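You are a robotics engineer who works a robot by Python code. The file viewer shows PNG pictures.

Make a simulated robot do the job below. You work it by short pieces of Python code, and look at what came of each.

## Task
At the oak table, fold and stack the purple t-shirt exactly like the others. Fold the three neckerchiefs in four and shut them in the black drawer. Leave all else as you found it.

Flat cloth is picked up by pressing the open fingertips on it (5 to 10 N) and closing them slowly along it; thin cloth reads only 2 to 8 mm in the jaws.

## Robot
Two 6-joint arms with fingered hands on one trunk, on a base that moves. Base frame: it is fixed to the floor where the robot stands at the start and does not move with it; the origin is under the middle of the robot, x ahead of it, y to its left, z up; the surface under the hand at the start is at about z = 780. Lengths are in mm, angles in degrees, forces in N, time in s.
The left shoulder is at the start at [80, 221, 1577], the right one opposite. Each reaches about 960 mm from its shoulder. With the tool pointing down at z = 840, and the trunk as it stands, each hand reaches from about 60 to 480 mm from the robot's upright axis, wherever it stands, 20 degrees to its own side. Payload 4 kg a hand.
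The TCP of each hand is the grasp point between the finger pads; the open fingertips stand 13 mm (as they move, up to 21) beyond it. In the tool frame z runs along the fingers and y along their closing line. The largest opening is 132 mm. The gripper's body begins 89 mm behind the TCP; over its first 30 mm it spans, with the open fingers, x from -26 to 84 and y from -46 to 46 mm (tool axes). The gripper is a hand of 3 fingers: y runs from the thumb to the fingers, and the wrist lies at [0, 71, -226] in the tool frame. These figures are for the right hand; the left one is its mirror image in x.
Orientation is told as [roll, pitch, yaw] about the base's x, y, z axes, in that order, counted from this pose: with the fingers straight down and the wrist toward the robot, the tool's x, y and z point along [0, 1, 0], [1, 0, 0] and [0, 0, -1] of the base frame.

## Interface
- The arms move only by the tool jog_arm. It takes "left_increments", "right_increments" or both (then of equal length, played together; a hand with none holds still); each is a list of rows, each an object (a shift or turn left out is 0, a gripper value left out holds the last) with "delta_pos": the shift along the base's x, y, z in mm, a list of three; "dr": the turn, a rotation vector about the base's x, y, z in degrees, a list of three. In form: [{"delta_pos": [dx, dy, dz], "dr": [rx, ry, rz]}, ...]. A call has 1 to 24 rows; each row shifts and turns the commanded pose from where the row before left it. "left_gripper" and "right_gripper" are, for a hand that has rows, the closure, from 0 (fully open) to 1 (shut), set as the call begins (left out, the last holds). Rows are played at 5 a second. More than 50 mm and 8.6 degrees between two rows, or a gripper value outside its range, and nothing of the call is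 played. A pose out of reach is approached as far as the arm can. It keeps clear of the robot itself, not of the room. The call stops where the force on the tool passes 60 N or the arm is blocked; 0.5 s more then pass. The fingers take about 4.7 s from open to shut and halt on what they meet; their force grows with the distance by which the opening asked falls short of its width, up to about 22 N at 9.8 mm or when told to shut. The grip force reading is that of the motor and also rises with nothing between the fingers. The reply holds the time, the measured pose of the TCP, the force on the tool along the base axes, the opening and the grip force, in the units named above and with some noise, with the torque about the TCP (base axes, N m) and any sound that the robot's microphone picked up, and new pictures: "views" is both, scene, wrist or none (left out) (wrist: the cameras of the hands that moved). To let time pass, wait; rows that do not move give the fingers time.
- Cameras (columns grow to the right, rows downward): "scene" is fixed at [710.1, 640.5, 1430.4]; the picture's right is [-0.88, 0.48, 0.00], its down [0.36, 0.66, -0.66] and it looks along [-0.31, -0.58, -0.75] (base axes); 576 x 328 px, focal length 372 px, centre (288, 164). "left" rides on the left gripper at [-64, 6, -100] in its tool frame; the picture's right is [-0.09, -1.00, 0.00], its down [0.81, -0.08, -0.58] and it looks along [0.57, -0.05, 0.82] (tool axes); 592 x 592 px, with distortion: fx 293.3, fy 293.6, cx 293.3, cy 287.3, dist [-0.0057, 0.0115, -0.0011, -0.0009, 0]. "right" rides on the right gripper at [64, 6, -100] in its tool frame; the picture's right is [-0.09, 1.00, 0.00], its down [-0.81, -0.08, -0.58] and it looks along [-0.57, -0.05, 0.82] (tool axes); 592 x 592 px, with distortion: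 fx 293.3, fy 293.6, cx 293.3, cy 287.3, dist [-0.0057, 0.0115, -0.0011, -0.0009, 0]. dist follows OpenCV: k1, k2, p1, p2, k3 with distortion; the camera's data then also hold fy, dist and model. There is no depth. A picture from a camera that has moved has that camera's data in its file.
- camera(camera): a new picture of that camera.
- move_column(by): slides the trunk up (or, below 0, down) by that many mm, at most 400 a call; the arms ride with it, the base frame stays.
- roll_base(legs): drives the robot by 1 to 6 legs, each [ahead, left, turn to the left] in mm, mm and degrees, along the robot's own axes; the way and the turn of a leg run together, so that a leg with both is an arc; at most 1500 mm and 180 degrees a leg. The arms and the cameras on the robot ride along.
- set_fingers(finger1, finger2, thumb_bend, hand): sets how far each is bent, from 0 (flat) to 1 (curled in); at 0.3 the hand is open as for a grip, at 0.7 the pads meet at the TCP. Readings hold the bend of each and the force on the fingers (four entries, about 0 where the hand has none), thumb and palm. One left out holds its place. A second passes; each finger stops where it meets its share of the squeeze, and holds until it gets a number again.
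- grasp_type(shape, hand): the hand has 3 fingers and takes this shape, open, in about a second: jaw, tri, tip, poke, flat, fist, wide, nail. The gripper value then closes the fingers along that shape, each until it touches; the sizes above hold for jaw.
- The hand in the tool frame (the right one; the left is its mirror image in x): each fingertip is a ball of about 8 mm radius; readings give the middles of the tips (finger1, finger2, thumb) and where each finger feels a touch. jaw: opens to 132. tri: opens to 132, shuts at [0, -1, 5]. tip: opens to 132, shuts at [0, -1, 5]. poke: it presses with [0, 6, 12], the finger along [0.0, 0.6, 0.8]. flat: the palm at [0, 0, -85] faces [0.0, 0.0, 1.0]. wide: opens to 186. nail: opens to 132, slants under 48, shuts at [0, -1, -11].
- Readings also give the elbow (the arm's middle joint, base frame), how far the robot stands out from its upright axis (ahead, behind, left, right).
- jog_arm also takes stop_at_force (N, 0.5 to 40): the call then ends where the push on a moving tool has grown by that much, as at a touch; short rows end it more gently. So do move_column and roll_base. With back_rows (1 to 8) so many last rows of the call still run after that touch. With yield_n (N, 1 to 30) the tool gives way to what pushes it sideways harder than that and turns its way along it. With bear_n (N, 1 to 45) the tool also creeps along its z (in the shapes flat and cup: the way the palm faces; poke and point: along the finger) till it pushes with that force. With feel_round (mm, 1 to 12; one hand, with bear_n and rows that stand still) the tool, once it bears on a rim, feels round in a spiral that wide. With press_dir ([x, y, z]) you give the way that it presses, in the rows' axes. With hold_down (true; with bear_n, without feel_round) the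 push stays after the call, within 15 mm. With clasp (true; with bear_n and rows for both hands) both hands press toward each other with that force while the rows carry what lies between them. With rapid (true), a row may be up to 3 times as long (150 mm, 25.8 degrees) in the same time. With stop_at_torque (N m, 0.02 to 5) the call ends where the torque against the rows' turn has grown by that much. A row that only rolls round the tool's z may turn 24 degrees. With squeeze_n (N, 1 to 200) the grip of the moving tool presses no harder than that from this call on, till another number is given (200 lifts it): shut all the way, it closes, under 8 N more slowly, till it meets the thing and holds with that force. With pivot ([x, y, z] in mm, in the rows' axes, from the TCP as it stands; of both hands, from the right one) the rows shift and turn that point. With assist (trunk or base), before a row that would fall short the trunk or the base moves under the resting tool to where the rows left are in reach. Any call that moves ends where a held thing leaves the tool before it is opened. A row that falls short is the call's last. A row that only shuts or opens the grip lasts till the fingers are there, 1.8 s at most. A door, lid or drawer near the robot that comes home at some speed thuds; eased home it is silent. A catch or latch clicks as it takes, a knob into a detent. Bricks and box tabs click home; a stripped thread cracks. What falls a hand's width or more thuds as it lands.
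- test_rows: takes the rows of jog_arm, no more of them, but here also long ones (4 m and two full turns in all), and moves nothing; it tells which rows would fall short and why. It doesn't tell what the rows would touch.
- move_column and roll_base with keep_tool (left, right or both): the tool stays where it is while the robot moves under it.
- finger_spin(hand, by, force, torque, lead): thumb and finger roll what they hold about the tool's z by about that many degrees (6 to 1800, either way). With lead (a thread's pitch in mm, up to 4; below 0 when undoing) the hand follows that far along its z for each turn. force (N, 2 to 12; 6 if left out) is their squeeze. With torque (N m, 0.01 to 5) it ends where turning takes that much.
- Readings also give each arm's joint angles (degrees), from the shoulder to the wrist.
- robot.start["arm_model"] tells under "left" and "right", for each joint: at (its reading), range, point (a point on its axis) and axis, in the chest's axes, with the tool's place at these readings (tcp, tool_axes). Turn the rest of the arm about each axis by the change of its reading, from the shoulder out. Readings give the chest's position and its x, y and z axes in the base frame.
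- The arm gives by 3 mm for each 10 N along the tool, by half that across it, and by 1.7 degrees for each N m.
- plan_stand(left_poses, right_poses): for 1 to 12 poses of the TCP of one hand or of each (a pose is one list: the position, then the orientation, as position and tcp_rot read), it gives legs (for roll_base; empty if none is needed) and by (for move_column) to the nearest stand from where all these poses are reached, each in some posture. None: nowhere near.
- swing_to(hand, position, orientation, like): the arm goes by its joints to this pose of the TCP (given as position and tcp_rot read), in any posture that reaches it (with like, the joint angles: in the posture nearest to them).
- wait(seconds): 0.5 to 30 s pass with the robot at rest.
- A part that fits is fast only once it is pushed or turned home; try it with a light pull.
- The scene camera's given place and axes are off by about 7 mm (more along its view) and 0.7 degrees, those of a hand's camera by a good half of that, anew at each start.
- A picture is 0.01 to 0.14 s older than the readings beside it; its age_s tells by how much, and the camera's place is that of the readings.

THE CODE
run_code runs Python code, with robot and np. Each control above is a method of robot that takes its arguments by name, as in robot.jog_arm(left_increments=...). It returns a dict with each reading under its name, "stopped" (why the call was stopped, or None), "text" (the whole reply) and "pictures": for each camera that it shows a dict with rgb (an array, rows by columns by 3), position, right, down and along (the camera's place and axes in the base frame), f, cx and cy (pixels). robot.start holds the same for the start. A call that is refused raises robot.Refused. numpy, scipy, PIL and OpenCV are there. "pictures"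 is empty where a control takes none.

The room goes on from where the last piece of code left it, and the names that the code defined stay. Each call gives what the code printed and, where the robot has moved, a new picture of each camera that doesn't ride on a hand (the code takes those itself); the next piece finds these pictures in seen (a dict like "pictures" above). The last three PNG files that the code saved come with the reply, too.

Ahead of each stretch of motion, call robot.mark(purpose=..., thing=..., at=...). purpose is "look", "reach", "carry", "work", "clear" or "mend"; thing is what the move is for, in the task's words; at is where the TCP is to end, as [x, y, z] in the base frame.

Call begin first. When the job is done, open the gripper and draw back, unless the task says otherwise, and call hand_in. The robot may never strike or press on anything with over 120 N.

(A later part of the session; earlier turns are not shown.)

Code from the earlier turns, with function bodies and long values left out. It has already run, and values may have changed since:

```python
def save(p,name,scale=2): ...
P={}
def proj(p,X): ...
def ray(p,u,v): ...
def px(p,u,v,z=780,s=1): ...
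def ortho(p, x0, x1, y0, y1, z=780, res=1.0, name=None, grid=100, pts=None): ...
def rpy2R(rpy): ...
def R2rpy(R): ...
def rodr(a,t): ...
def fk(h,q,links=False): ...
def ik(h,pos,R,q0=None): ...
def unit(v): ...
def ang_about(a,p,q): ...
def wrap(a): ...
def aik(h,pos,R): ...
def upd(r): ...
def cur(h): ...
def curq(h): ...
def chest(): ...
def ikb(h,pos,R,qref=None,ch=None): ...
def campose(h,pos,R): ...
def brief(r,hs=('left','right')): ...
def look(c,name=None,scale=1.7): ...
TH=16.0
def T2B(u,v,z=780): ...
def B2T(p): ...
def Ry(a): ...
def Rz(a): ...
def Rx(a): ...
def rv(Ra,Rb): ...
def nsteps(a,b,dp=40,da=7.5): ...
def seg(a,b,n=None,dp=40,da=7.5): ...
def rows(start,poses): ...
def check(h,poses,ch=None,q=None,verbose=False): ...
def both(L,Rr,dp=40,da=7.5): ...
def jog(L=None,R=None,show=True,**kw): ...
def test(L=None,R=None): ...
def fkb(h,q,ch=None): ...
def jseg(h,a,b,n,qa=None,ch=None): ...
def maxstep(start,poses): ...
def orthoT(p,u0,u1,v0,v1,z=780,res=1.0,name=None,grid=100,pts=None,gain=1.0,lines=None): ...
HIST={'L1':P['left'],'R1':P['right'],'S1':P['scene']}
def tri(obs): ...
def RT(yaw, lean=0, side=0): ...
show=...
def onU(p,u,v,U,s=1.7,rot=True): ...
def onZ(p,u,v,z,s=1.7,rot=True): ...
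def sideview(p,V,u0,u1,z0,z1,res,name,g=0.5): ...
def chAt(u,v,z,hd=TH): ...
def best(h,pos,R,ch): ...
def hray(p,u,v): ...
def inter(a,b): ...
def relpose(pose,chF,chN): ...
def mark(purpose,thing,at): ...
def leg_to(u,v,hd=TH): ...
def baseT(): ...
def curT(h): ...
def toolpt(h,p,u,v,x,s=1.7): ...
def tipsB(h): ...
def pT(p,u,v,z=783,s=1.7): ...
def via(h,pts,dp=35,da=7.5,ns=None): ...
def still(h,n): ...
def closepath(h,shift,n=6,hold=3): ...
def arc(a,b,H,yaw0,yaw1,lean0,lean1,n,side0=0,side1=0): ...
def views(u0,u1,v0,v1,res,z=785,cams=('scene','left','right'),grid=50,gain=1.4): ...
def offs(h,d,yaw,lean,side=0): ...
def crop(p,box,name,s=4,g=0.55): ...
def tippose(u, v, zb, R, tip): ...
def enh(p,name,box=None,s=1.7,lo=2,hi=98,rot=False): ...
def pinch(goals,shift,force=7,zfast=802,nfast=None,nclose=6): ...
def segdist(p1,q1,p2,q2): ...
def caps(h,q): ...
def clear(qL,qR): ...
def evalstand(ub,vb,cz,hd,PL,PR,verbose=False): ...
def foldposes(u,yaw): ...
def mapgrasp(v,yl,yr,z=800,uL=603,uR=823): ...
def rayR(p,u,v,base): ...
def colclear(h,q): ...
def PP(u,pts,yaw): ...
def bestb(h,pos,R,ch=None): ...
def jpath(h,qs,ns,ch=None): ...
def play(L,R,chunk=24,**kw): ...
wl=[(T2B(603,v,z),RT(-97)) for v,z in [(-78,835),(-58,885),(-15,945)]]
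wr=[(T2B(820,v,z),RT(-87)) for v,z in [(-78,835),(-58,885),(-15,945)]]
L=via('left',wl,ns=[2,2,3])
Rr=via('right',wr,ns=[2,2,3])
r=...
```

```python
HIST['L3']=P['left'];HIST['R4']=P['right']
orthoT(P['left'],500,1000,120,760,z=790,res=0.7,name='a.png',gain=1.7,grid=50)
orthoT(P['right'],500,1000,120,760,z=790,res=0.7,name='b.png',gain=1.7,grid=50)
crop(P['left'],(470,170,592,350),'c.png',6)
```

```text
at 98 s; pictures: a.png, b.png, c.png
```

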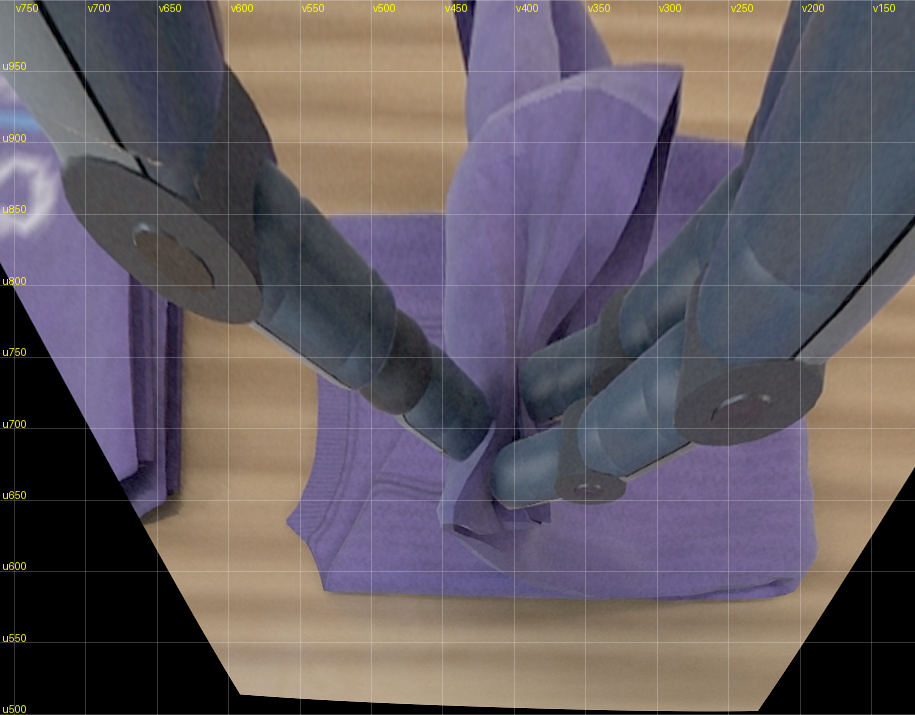

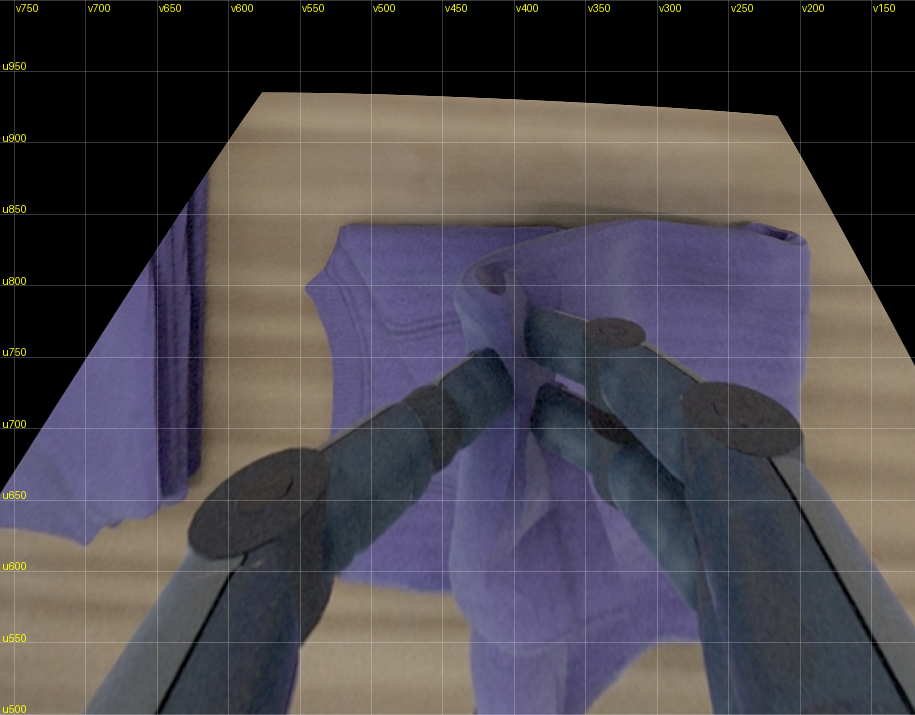

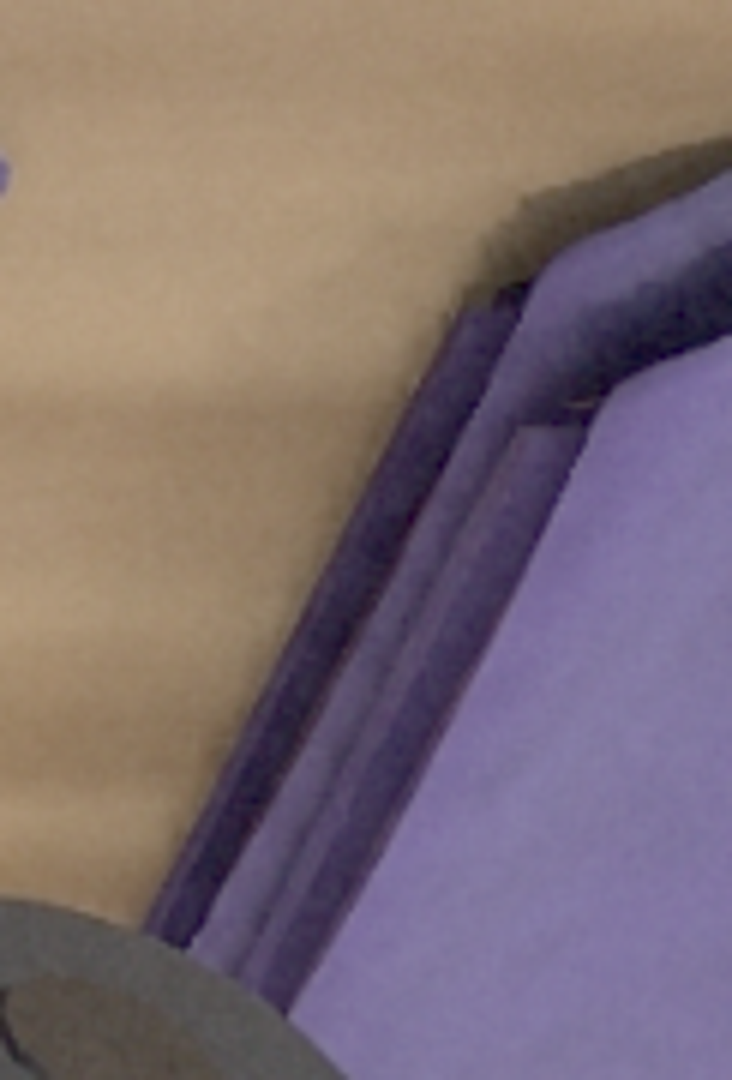

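```python
r=upd(robot.move_column(by=-60))
L=via('left',[(T2B(605,438,860),RT(-95)),(T2B(603,461,817),RT(-95))],ns=[3,4]); Rr=via('right',[(T2B(822,438,860),RT(-87)),(T2B(820,459,817),RT(-87))],ns=[3,4]); print(check('left',L),check('right',Rr))
r=jog(L,Rr); print(curT('left'),curT('right'))
views(500,1000,120,760,0.7,z=795,gain=1.7,cams=('left','right'))
show(P['left'],'left.png',rot=False,g=0.55)
```

```text
(np.float64(17.6), np.float64(2.2), array([-22., -10.,  98., -40., -86., -91.])) (np.float64(35.3), np.float64(6.0), array([-26.,  35.,  37.,  38., -49., 114.]))
t=101.0 stopped=None base=[232.9, 236.6, 36.1] chest_z=1470.9
 left: p=[452.9, 608.9, 817.2] rot=[0.3, 0.1, -79.2] F=[0.2, 0.0, 1.2] w=5.4 gf=22.4 q=[-22.2, -11.0, 0.0, 98.6, -40.2, -85.8, -90.7]
 right: p=[661.4, 668.5, 817.5] rot=[0.1, 0.1, -70.9] F=[0.0, -0.5, 0.9] w=4.3 gf=22.0 q=[-26.4, 33.4, 0.0, 39.9, 37.6, -49.7, 114.6]
[603.2 460.5 817.2] [820.  460.3 817.5]
at 103 s; pictures: scene, o_left.png, o_right.png, left.png
```

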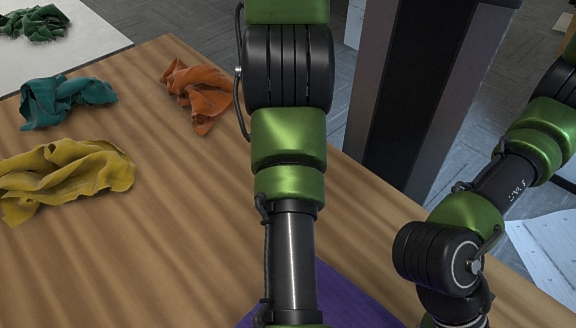

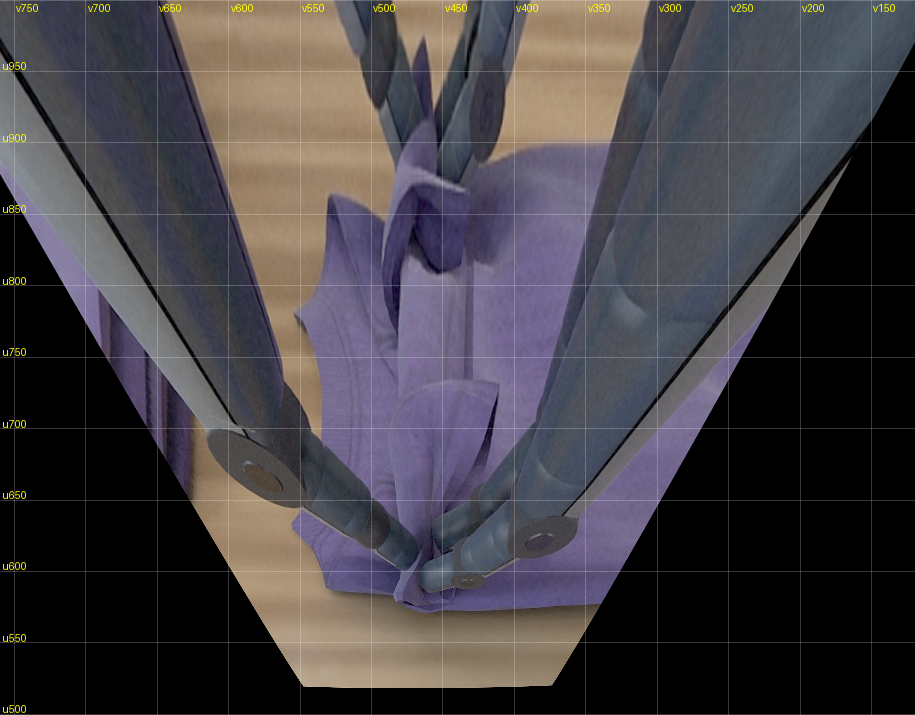

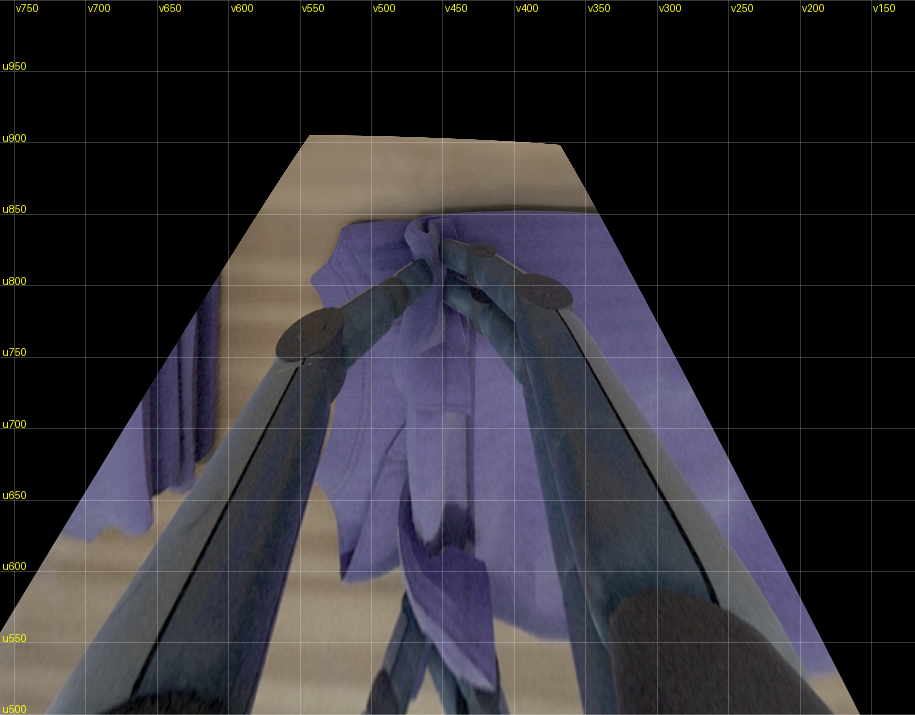

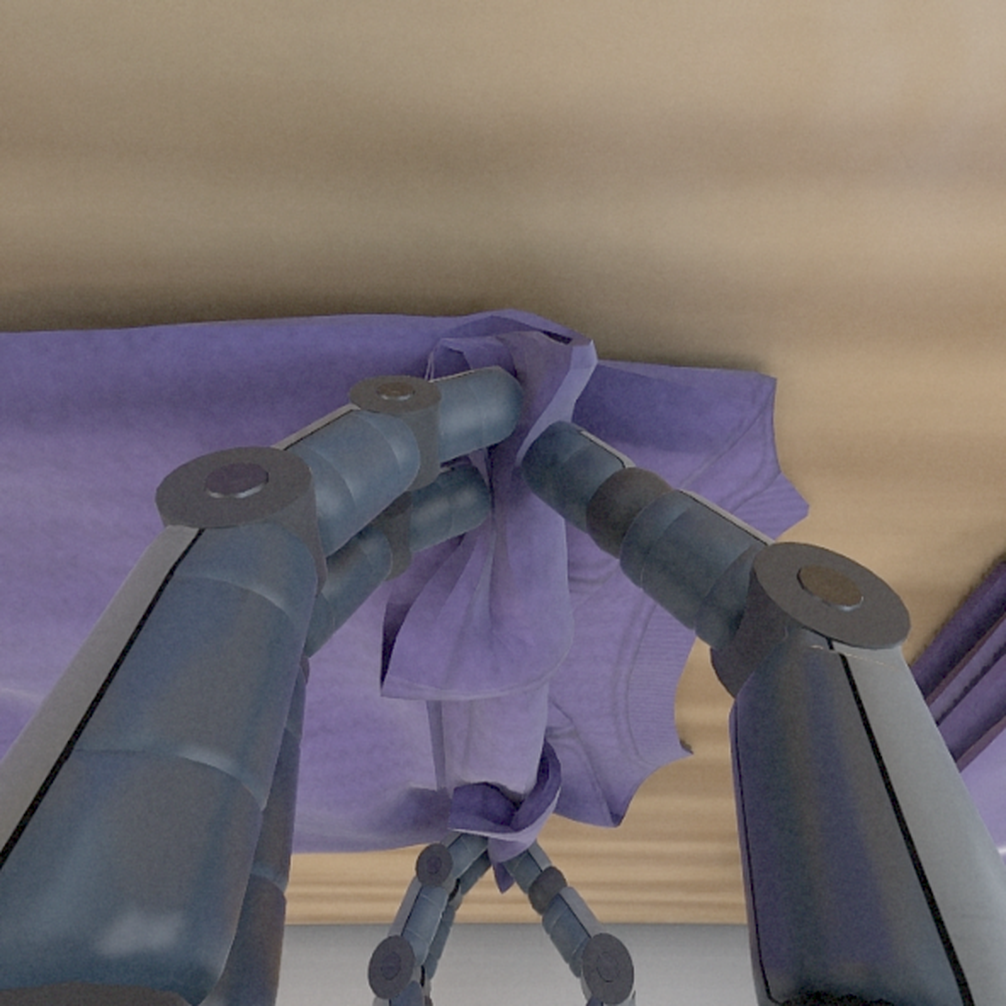

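```python
fg=[0,35,5]
def sweep(u,yaw):
    R1=RT(yaw,0,4); R2=RT(yaw,0,12)
    return [tippose(u,424,809,R1,fg),tippose(u,470,810,R2,fg),tippose(u,520,810,R2,fg),tippose(u,515,850,R2,fg),(T2B(u,480,900),RT(yaw))]
ns=[5,3,4,2,3]
L=via('left',sweep(603,-92),ns=ns); Rr=via('right',sweep(820,-88),ns=ns); print(check('left',L),check('right',Rr)); test(L,Rr)
```

```text
(np.float64(18.9), np.float64(3.9), array([ -18.,  -10.,  112.,  -40.,  -96., -100.])) (-99, 0, array([-28.07122447,  44.03835459,  18.36695402,  62.57870349,
       -37.50583155,  92.55409801]))
right hand would fall short: row 11, 12 (row 11: the arm is stretched; short by 6.0 mm and 0.0 degrees; another posture of the arm reaches the last pose; with assist the robot looks for a place from which the rows are in reach)
left fingertips at the last pose, as now bent (base frame): [[437.0, 620.0, 893.0], [461.0, 621.0, 895.0], [444.0, 640.0, 896.0]]
right fingertips at the last pose, as now bent (base frame): [[672.0, 678.0, 894.0], [649.0, 670.0, 894.0], [654.0, 692.0, 896.0]]
at 104 s; pictures: scene
```

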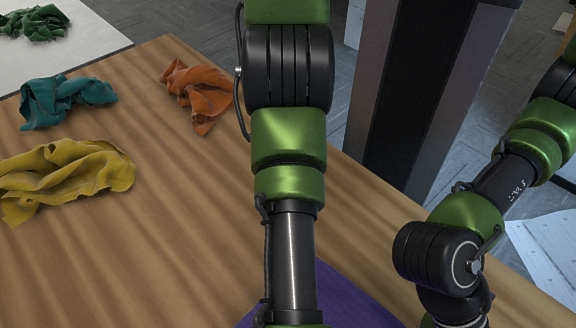

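```python
def sweep(u,yaw,ln):
    R1=RT(yaw,0,4); R2=RT(yaw,ln/2,14); R3=RT(yaw,ln,20)
    return [tippose(u,424,809,R1,fg),tippose(u,470,810,R2,fg),tippose(u,520,810,R3,fg),tippose(u,512,850,R3,fg),(T2B(u,470,900),RT(yaw))]
L=via('left',sweep(603,-92,0),ns=ns); Rr=via('right',sweep(815,-88,4),ns=ns); c=(check('left',L),check('right',Rr)); print(c,maxstep(cur('right'),Rr))
if c[1][0]>5:
    mark('clear','purple t-shirt',T2B(603,470,900))
    r=jog(L,Rr,left_gripper=0.6,right_gripper=0.6)
    views(500,1000,120,760,0.7,z=800,gain=1.7,cams=('left','right'))
    show(P['left'],'left.png',rot=False,g=0.55)
```

```text
((np.float64(17.7), np.float64(6.6), array([-20., -10., 112., -40., -97., -99.])), (np.float64(24.8), np.float64(12.9), array([-27.,  30.,  60.,  30., -62., 128.]))) (np.float64(25.8), np.float64(6.8))
t=108.0 stopped=None base=[232.9, 236.6, 36.1] chest_z=1470.8
 left: p=[449.3, 617.9, 898.8] rot=[-0.2, -0.2, -75.9] F=[0.4, 0.4, -0.2] w=53.3 gf=0.0 q=[-20.3, -10.6, 0.0, 112.0, -40.3, -97.6, -98.9]
 right: p=[654.2, 676.0, 899.6] rot=[0.1, 0.1, -72.3] F=[-0.9, 0.3, -0.7] w=52.9 gf=0.0 q=[-27.6, 29.0, 0.0, 61.6, 30.1, -62.7, 128.7]
at 108 s; pictures: scene, o_left.png, o_right.png, left.png
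```

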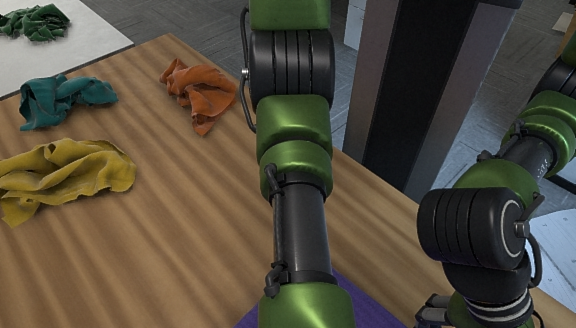

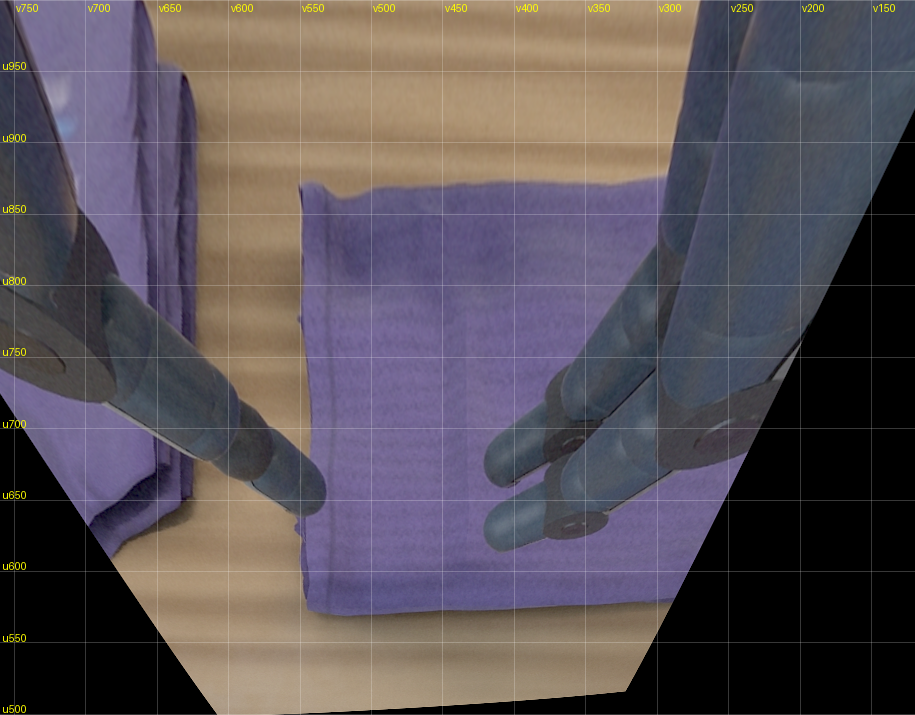

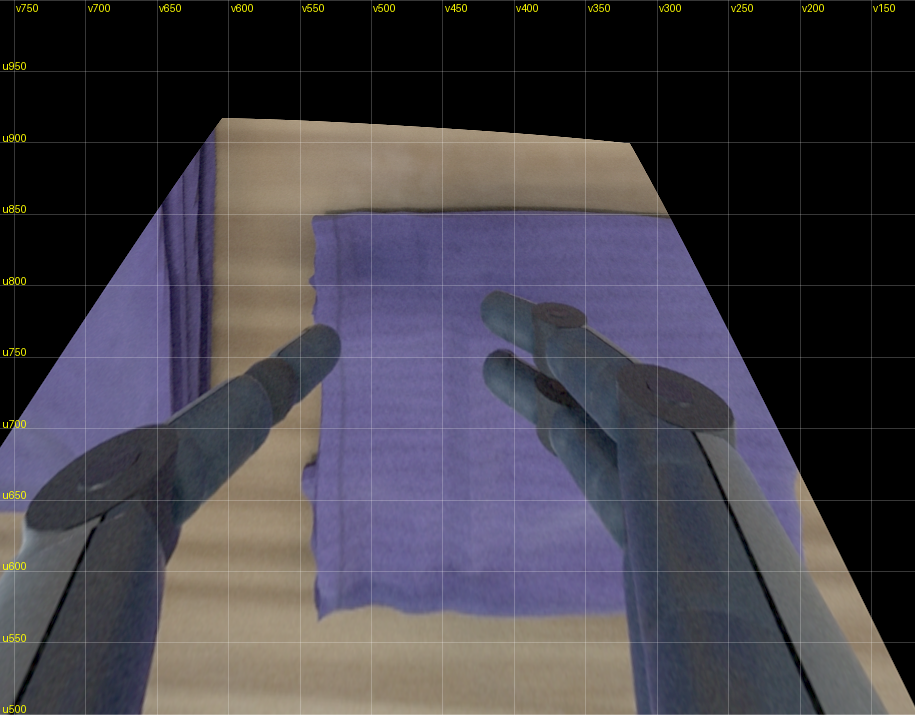

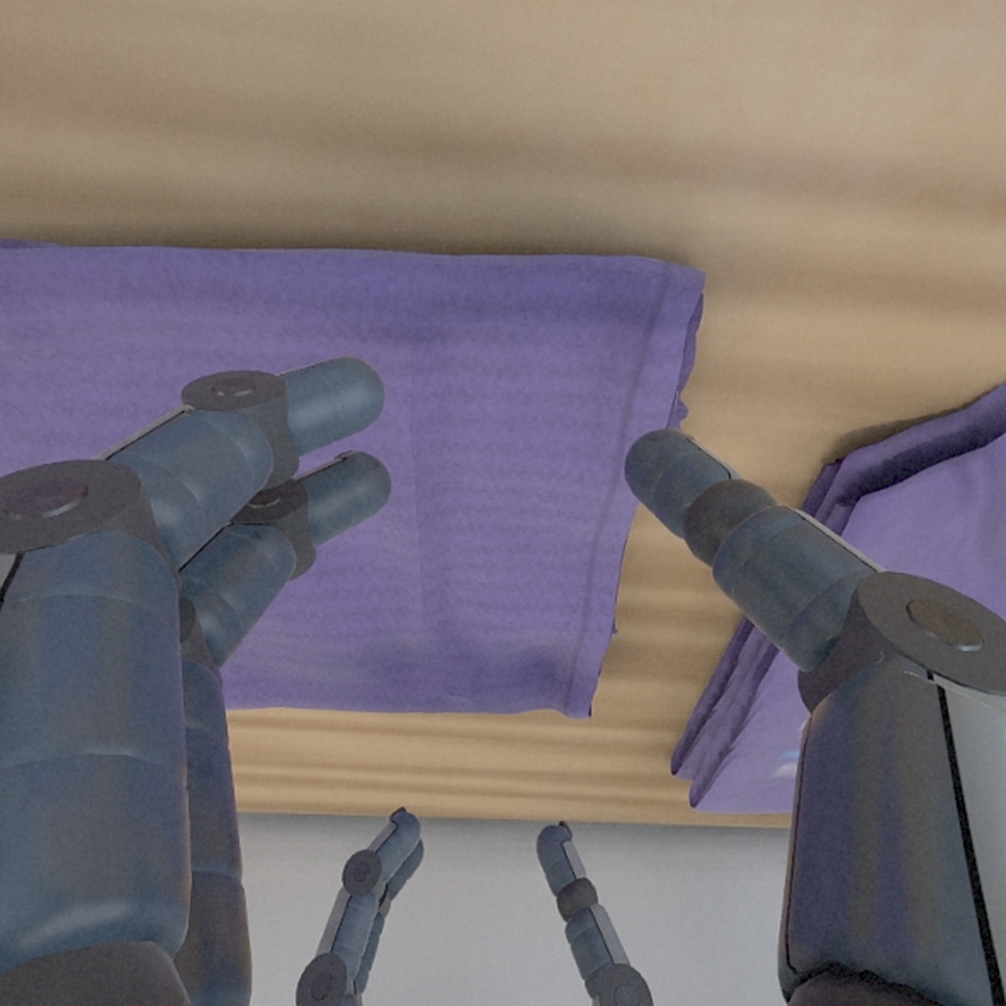

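```python
for vb in (-90,-50,-10):
  for hd in (20,28):
    ub=285 if hd==20 else 275
    a=[(T2B(604,222,802),RT(-86,0,15)),(T2B(604,222,880),RT(-86,0,8)),(T2B(604,330,1000),RT(-88,0,0))]; b=[(T2B(819,222,802),RT(-76,0,15)),(T2B(819,222,880),RT(-76,0,8)),(T2B(819,330,1000),RT(-76,0,0))]
    print(vb,hd,[evalstand(ub,vb,1471,hd,[x],[y])[:2] for x,y in zip(a,b)])
```

```text
-90 20 [(21, 52), (15, 34), (13, 56)]
-90 28 [(22, 42), (16, 31), (13, 54)]
-50 20 [(15, 36), (10, 24), (10, 50)]
-50 28 [(17, 29), (11, 20), (10, 49)]
-10 20 [(10, 23), (5, 13), (6, 44)]
-10 28 [(13, 16), (7, 8), (6, 43)]
at 108 s; pictures: none, as the robot has not moved
```

```python
mark('reach','fold edge of the purple t-shirt',T2B(604,222,802))
r=upd(robot.roll_base(legs=[leg_to(288,-80,TH+20)])); print(r['stopped'],baseT(),curT('left'),curT('right'))
views(540,900,130,400,0.45,z=795,gain=1.7,grid=20,cams=('left','right')); show(P['left'],'left.png',rot=False,g=0.55)
```

```text
None (array([290., -81.]), 35.9) [602.4 223.1 899.5] [815.2 221.2 900.2]
at 110 s; pictures: scene, o_left.png, o_right.png, left.png
```

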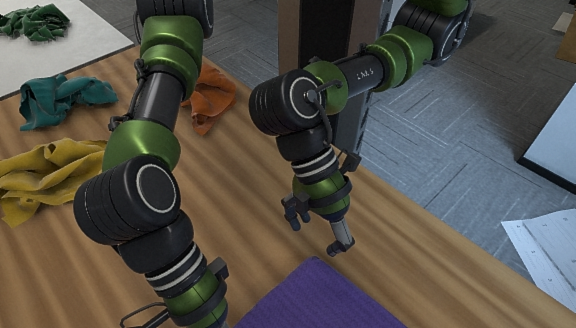

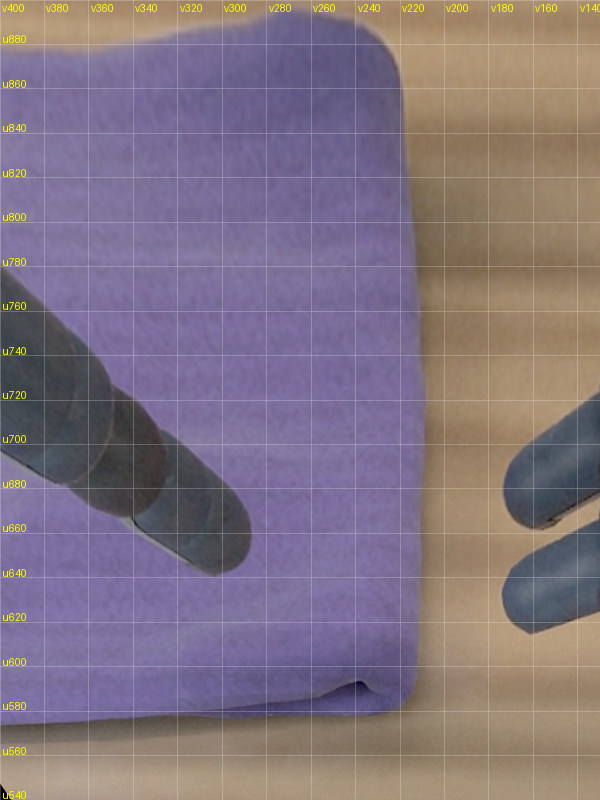

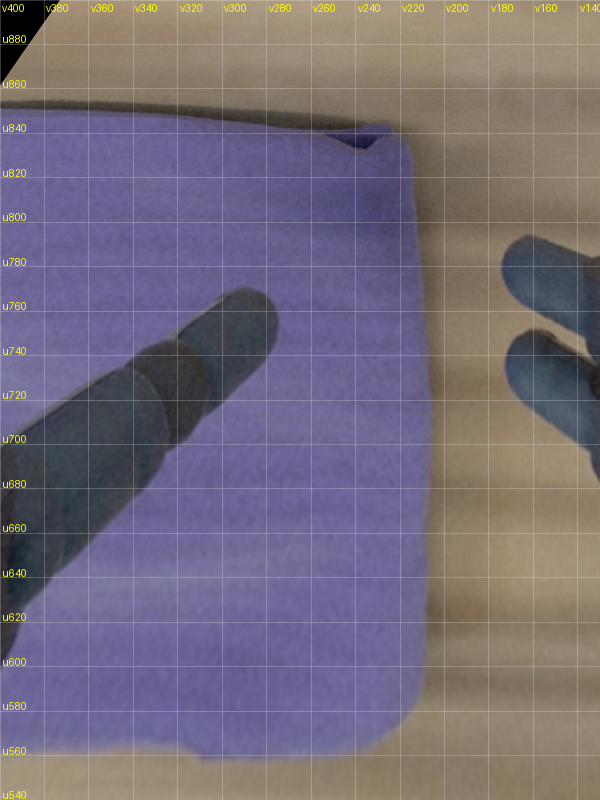

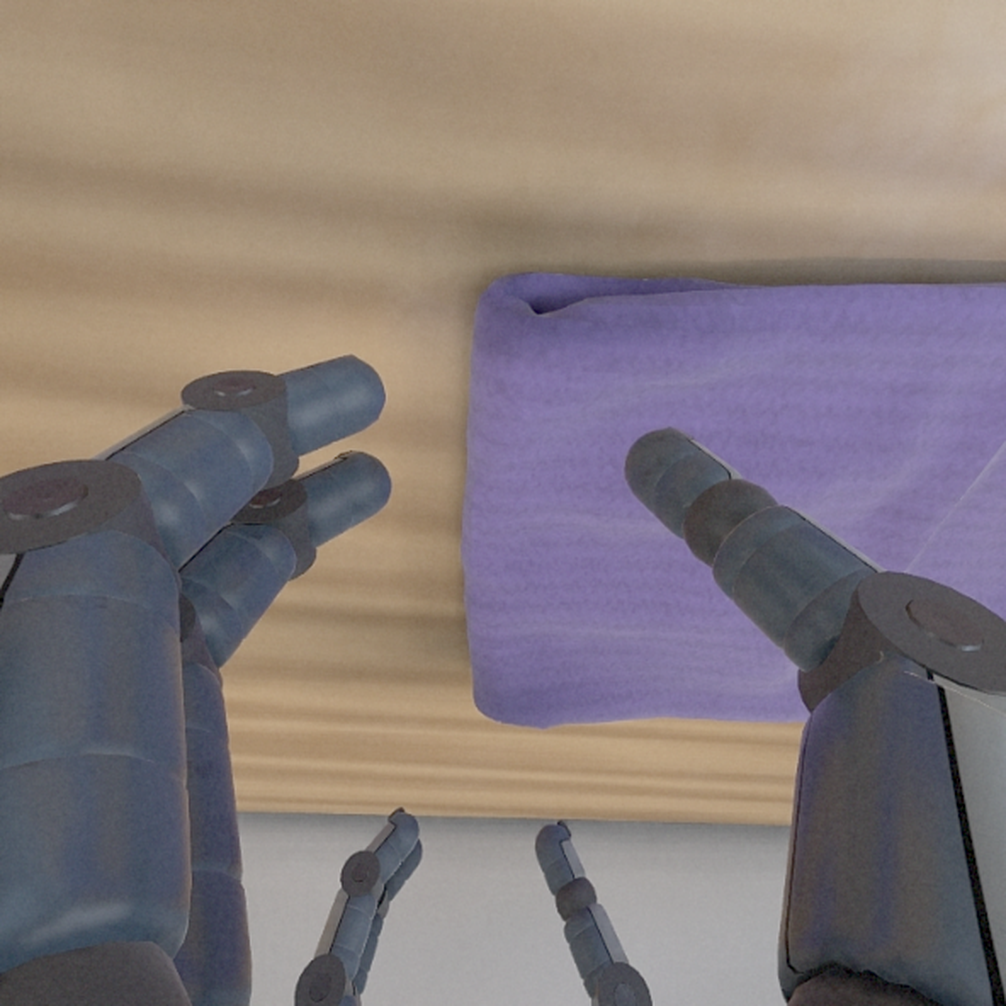

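```python
fg=[0,35.5,5]
RLa=RT(-87,0,12); RRa=RT(-78,0,12)
a=tippose(610,198,782.5,RLa,fg); b=tippose(820,197,782.5,RRa,fg); print(B2T(a[0]),B2T(b[0]))
L=via('left',[(a[0]+[0,0,45],RLa),a],ns=[3,4]); Rr=via('right',[(b[0]+[0,0,45],RRa),b],ns=[3,4]); print(check('left',L),check('right',Rr))
r=jog(L,Rr)
show(look('left'),'a.png',rot=False,g=0.55)
if not r['stopped']:
    L=via('left',[offs('left',(0,2,0),-87,0,4)],ns=[10]); Rr=via('right',[offs('right',(0,2,0),-78,0,4)],ns=[10])
    L+=[L[-1]]*2; Rr+=[Rr[-1]]*2
    r=jog(L,Rr,left_gripper=1,right_gripper=1); print(curT('left'),curT('right'))
    show(look('left'),'left.png',rot=False,g=0.55); show(look('right'),'right.png',rot=False,g=0.55)
```

```text
[608.14207355 231.63709301 802.76148781] [812.61913498 229.92587342 802.61031342]
(np.float64(18.3), np.float64(5.4), array([-26.,  -7.,  89., -51., -92., -77.])) (np.float64(27.2), np.float64(11.0), array([-24.,  36.,  29.,  60., -48.,  86.]))
t=112.5 stopped=None base=[301.3, 2.1, 35.9] chest_z=1470.9
 left: p=[520.6, 391.3, 803.1] rot=[0.8, 11.8, -70.8] F=[0.5, 0.5, 0.4] w=53.3 gf=0.1 q=[-26.8, -7.3, 0.0, 89.5, -51.0, -92.3, -77.1]
 right: p=[717.8, 447.1, 802.1] rot=[2.5, 11.5, -61.7] F=[0.3, -0.1, 0.2] w=52.6 gf=0.0 q=[-24.3, 34.4, 0.0, 31.8, 58.9, -48.9, 87.2]
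t=116.8 stopped=None base=[301.3, 2.1, 35.9] chest_z=1470.9
 left: p=[519.2, 393.6, 803.5] rot=[-0.1, 4.1, -71.1] F=[1.4, -1.1, 2.4] w=1.1 gf=22.6 q=[-21.3, -7.9, 0.0, 92.5, -44.1, -89.0, -83.3]
 right: p=[716.6, 449.4, 802.9] rot=[0.8, 4.2, -61.9] F=[-1.5, -1.7, 1.9] w=2.2 gf=21.9 q=[-26.5, 41.1, 0.0, 21.9, 51.4, -46.7, 92.9]
[607.6 235.2 803.5] [812.7 234.5 802.9]
at 119 s; pictures: scene, a.png, left.png, right.png
```

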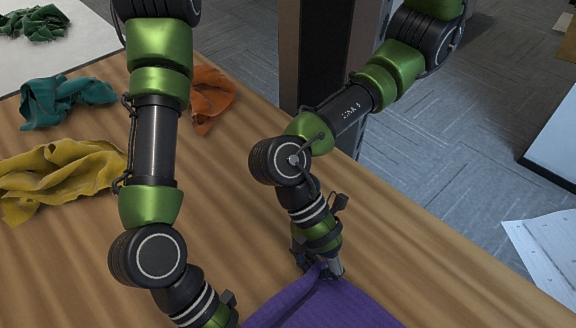

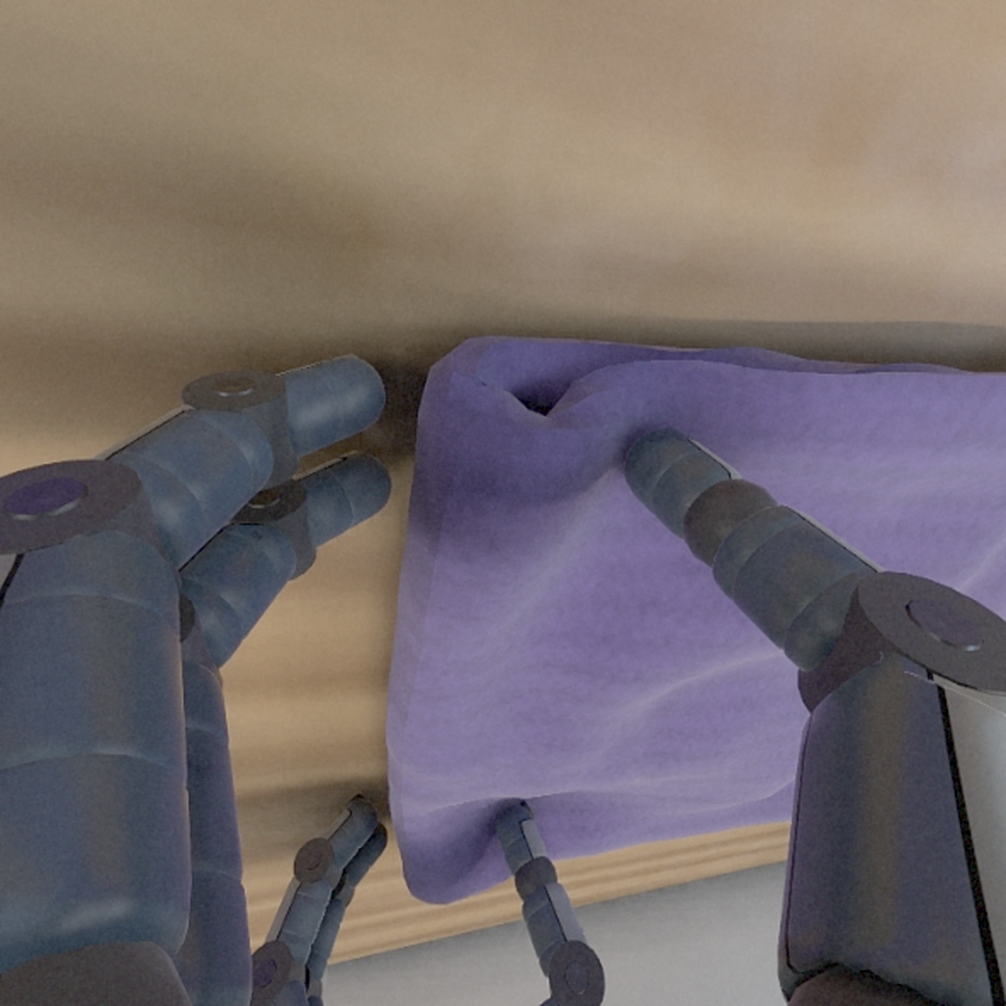

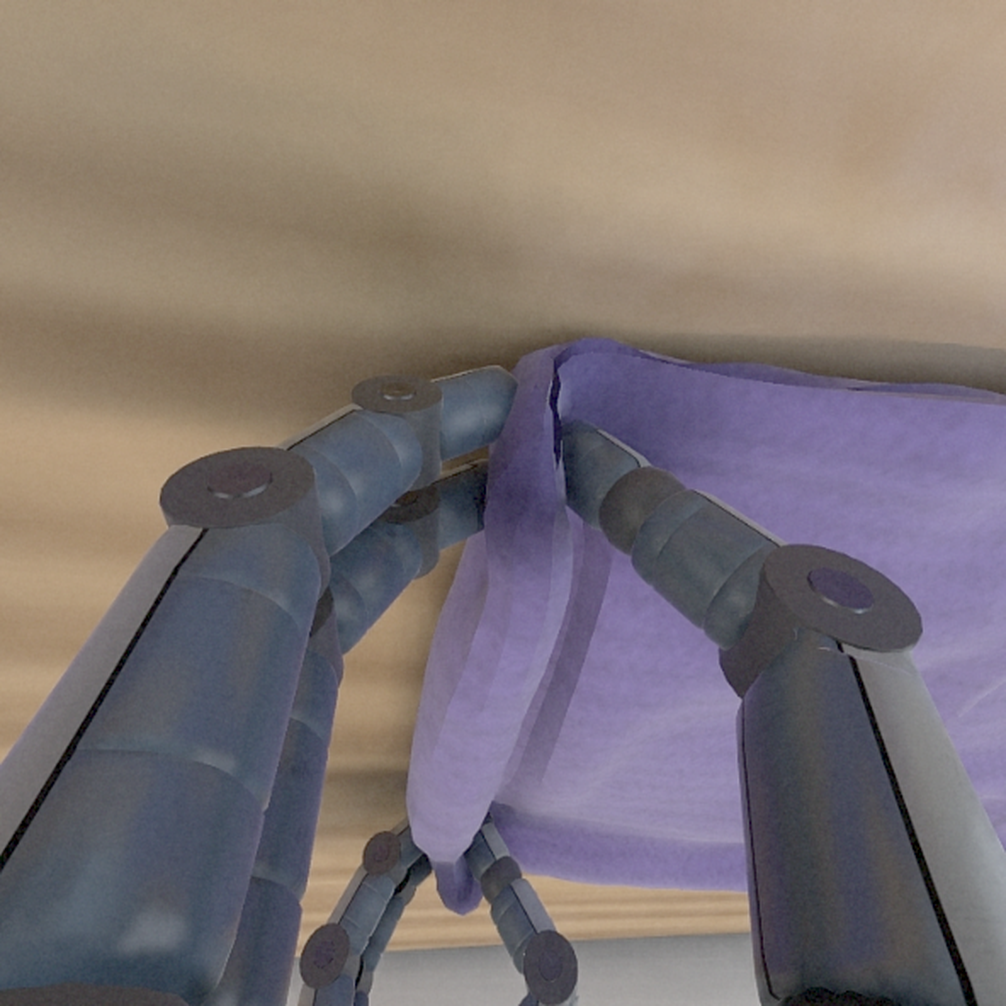

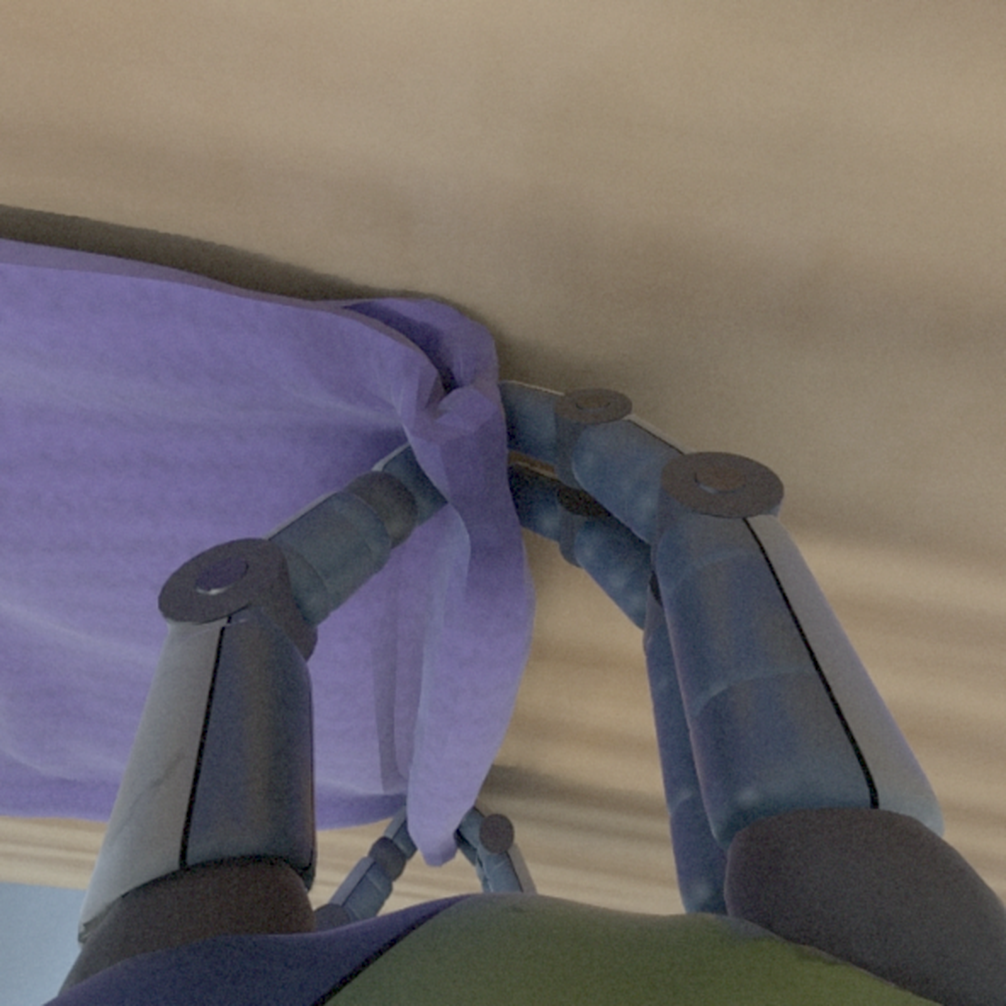

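```python
def hangR(psi,yawoff,tilt):
    # psi: table-frame direction from left hand to right hand; closing line across it; tilt about that line (fingers toward the thumb side when >0)
    return Rz(TH+psi)@Rx(tilt)@rpy2R([0,0,-90+yawoff])
def pick(h,pos,psi,y0,ch,qprev=None,ys=range(-10,50,4),ts=range(-30,41,5)):
    b=None
    for y in ys:
        for t in ts:
            q,m=best(h,pos,hangR(psi,y,t),ch)
            c=-min(m,9)*6+abs(y-y0)*1.0+abs(t)*0.5
            if b is None or c<b[0]: b=(c,y,t,round(m),np.round(q))
    return b[1:]
ch0=chAt(290,-81,1471,35.9); ch1=chAt(290,-81,1576,35.9)
for v,z in [(270,900),(320,1000),(340,1095)]:
    print(v,z,pick('left',T2B(608,v,z),0,3,ch0),pick('right',T2B(813,v,z),0,12,ch0))
print('final frame')
for ub,cz,u,z in [(200,1576,600,1200),(200,1576,640,1200),(200,1576,700,1130),(200,1480,700,1130),(200,1480,800,1010),(200,1400,800,1010),(200,1380,925,850),(260,1480,700,1130),(260,1450,925,850)]:
    ch=chAt(ub,690,cz); print(ub,cz,u,z,pick('left',T2B(u,875,z),-90,3,ch),pick('right',T2B(u,670,z),-90,12,ch))
```

```text
270 900 (2, 0, 20, array([ -12.,   -9.,  110.,  -40.,  -95., -102.])) (10, 0, 43, array([-30.,  39.,  45.,  34., -60., 119.]))
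320 1000 (2, 0, 12, array([  -4.,   -4.,  122.,  -40., -103., -119.])) (10, 0, 44, array([-33.,  46.,  49.,  30., -68., 128.]))
340 1095 (2, 20, 11, array([ -13.,   -1.,  130.,  -63., -104., -127.])) (10, 0, 37, array([-34.,  51.,  55.,  28., -77., 135.]))
final frame
200 1576 600 1200 (10, -5, 5, array([ -10.,   -3.,  141.,  -13., -105., -167.])) (10, 0, 10, array([ -37.,    2.,  135.,  -17., -100., -162.]))
200 1576 640 1200 (14, 0, 9, array([ -11.,   -1.,  138.,  -16.,  -99., -163.])) (6, 0, 11, array([ -34.,    6.,  129.,  -18.,  -99., -161.]))
200 1576 700 1130 (14, 0, 11, array([  -9.,    1.,  122.,  -15.,  -85., -161.])) (6, 0, 11, array([ -29.,    7.,  114.,  -15.,  -84., -161.]))
200 1480 700 1130 (18, 0, 10, array([ -10.,   11.,  129.,  -18., -103., -162.])) (2, 0, 11, array([ -30.,   16.,  121.,  -18., -100., -161.]))
200 1480 800 1010 (14, 0, 11, array([  -7.,   14.,  101.,  -14.,  -77., -161.])) (6, 5, 10, array([ -24.,   16.,   97.,  -14.,  -70., -162.]))
200 1400 800 1010 (14, 5, 9, array([  -7.,   16.,  112.,  -14.,  -85., -163.])) (2, 0, 10, array([ -24.,   24.,  101.,  -14.,  -87., -162.]))
200 1380 925 850 (10, 0, 10, array([  -5.,   32.,   63.,  -11.,  -57., -162.])) (6, 5, 9, array([ -19.,   34.,   58.,  -13.,  -49., -163.]))
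260 1480 700 1130 (14, 0, 7, array([ -11.,    3.,  140.,  -16., -105., -165.])) (6, 0, 10, array([ -34.,    9.,  131.,  -18., -103., -162.]))
260 1450 925 850 (10, 0, 12, array([  -6.,   22.,   68.,  -13.,  -51., -160.])) (6, 0, 12, array([ -21.,   28.,   58.,  -13.,  -48., -160.]))
at 119 s; pictures: none, as the robot has not moved
```

```python
def pick(h,pos,psi,y0,ch,ys=range(-10,62,3),ts=range(-30,41,5)):
    b=None; c0,C=ch
    for y in ys:
        for t in ts:
            s=[(q,m) for q,m in aik(h,C.T@(pos-c0),C.T@hangR(psi,y,t)) if q[4]<0 and abs(q[0])<108 and abs(q[3])<120 and ((q[5]>0)==(h=='right'))]
            if not s: continue
            q,m=max(s,key=lambda t:t[1])
            c=-min(m,4)*10+abs(y-y0)*1.0+abs(t)*0.4
            if b is None or c<b[0]: b=(c,y,t,round(m),np.round(q).tolist())
    return b[1:] if b else None
for hd in (0,-25):
  for ub,cz,u,z in [(200,1576,620,1200),(200,1576,680,1150),(200,1576,760,1050),(200,1400,800,1010),(200,1380,925,850)]:
    ch=chAt(ub+(0 if hd==0 else 40),695,cz,TH+hd); print(hd,ub,cz,u,z,pick('left',T2B(u,875,z),-90,3,ch),pick('right',T2B(u,670,z),-90,12,ch))
```

```text
0 200 1576 620 1200 (8, 0, 5, [-11.0, -4.0, 141.0, -12.0, -99.0, -167.0]) (44, 0, 4, [-27.0, 3.0, 133.0, 11.0, -98.0, 168.0])
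0 200 1576 680 1150 (8, 0, 6, [-9.0, -0.0, 127.0, -11.0, -88.0, -166.0]) (38, 5, 4, [-25.0, 3.0, 123.0, 7.0, -82.0, 168.0])
0 200 1576 760 1050 (5, 0, 4, [-7.0, 6.0, 102.0, -8.0, -69.0, -168.0]) (32, 0, 4, [-21.0, 11.0, 96.0, 8.0, -67.0, 168.0])
0 200 1400 800 1010 (8, 5, 4, [-7.0, 16.0, 112.0, -10.0, -84.0, -168.0]) (35, 0, 6, [-18.0, 23.0, 102.0, 11.0, -86.0, 166.0])
0 200 1380 925 850 (5, 0, 4, [-5.0, 32.0, 63.0, -8.0, -56.0, -168.0]) (26, 0, 5, [-16.0, 38.0, 53.0, 8.0, -52.0, 167.0])
-25 200 1576 620 1200 (11, -20, -5, [25.0, -10.0, 149.0, -8.0, -120.0, -175.0]) (41, 5, 5, [-51.0, 8.0, 126.0, 8.0, -91.0, 167.0])
-25 200 1576 680 1150 (17, -10, 5, [23.0, -13.0, 141.0, -12.0, -100.0, -167.0]) (38, 0, 5, [-47.0, 14.0, 109.0, 10.0, -84.0, 167.0])
-25 200 1576 760 1050 (11, 5, 4, [25.0, -17.0, 124.0, -8.0, -62.0, -168.0]) (32, 0, 6, [-45.0, 20.0, 82.0, 9.0, -64.0, 166.0])
-25 200 1400 800 1010 (17, 0, 5, [24.0, 2.0, 132.0, -12.0, -95.0, -167.0]) (32, 0, 4, [-43.0, 32.0, 88.0, 9.0, -80.0, 168.0])
-25 200 1380 925 850 (11, 5, 4, [25.0, 8.0, 98.0, -8.0, -61.0, -168.0]) (26, 5, 9, [-41.0, 52.0, 25.0, 10.0, -33.0, 163.0])
at 119 s; pictures: none, as the robot has not moved
```

```python
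wl=[(T2B(607,245,850),hangR(0,3,2)),(T2B(607,275,920),hangR(0,3,0)),(T2B(607,320,1000),hangR(0,3,3)),(T2B(607,350,1090),hangR(0,3,12))]
wr=[(T2B(813,245,850),hangR(0,12,2)),(T2B(813,275,920),hangR(0,12,0)),(T2B(813,320,1000),hangR(0,12,3)),(T2B(813,350,1090),hangR(0,12,12))]
L=via('left',wl,ns=[3,3,4,4]); Rr=via('right',wr,ns=[3,3,4,4]); c=(check('left',L),check('right',Rr)); print(c)
mark('carry','folded purple t-shirt to the stack',T2B(925,875,850))
r=jog(L,Rr)
if not r['stopped']:
    r=upd(robot.move_column(by=105)); brief(r); print(curT('left'),curT('right'))
show(look('left'),'left.png',rot=False,g=0.55); show(look('right'),'right.png',rot=False,g=0.55)
```

```text
((np.float64(8.1), np.float64(4.3), array([  -6.,    2.,  129.,  -54., -107., -129.])), (np.float64(24.6), np.float64(6.4), array([-32.,  45.,  62.,  38., -71., 128.])))
t=123.2 stopped=None base=[301.3, 2.1, 35.9] chest_z=1470.8
 left: p=[487.9, 504.2, 1088.9] rot=[0.6, 12.0, -71.2] F=[0.5, -0.5, -1.2] w=1.4 gf=22.0 q=[-6.5, 1.7, 0.0, 130.0, -53.9, -106.9, -129.2]
 right: p=[685.1, 558.4, 1088.9] rot=[2.5, 11.4, -61.8] F=[0.6, -0.5, -2.1] w=2.5 gf=22.1 q=[-32.0, 44.1, 0.0, 63.9, 37.5, -72.0, 129.1]
t=125.1 stopped=None base=[301.3, 2.1, 35.9] chest_z=1576.0
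 left: p=[487.4, 503.8, 1192.9] rot=[0.6, 12.0, -71.2] F=[0.9, 0.0, -1.2] w=1.4 gf=22.1 q=[-6.5, 1.5, 0.0, 129.9, -53.9, -106.9, -129.0]
 right: p=[684.8, 558.3, 1193.4] rot=[2.5, 11.4, -61.8] F=[-0.4, -0.4, -2.1] w=2.5 gf=21.7 q=[-32.0, 44.1, 0.0, 63.8, 37.5, -71.9, 129.0]
[ 607.4  349.9 1192.9] [ 812.2  347.9 1193.4]
at 126 s; pictures: scene, left.png, right.png
```

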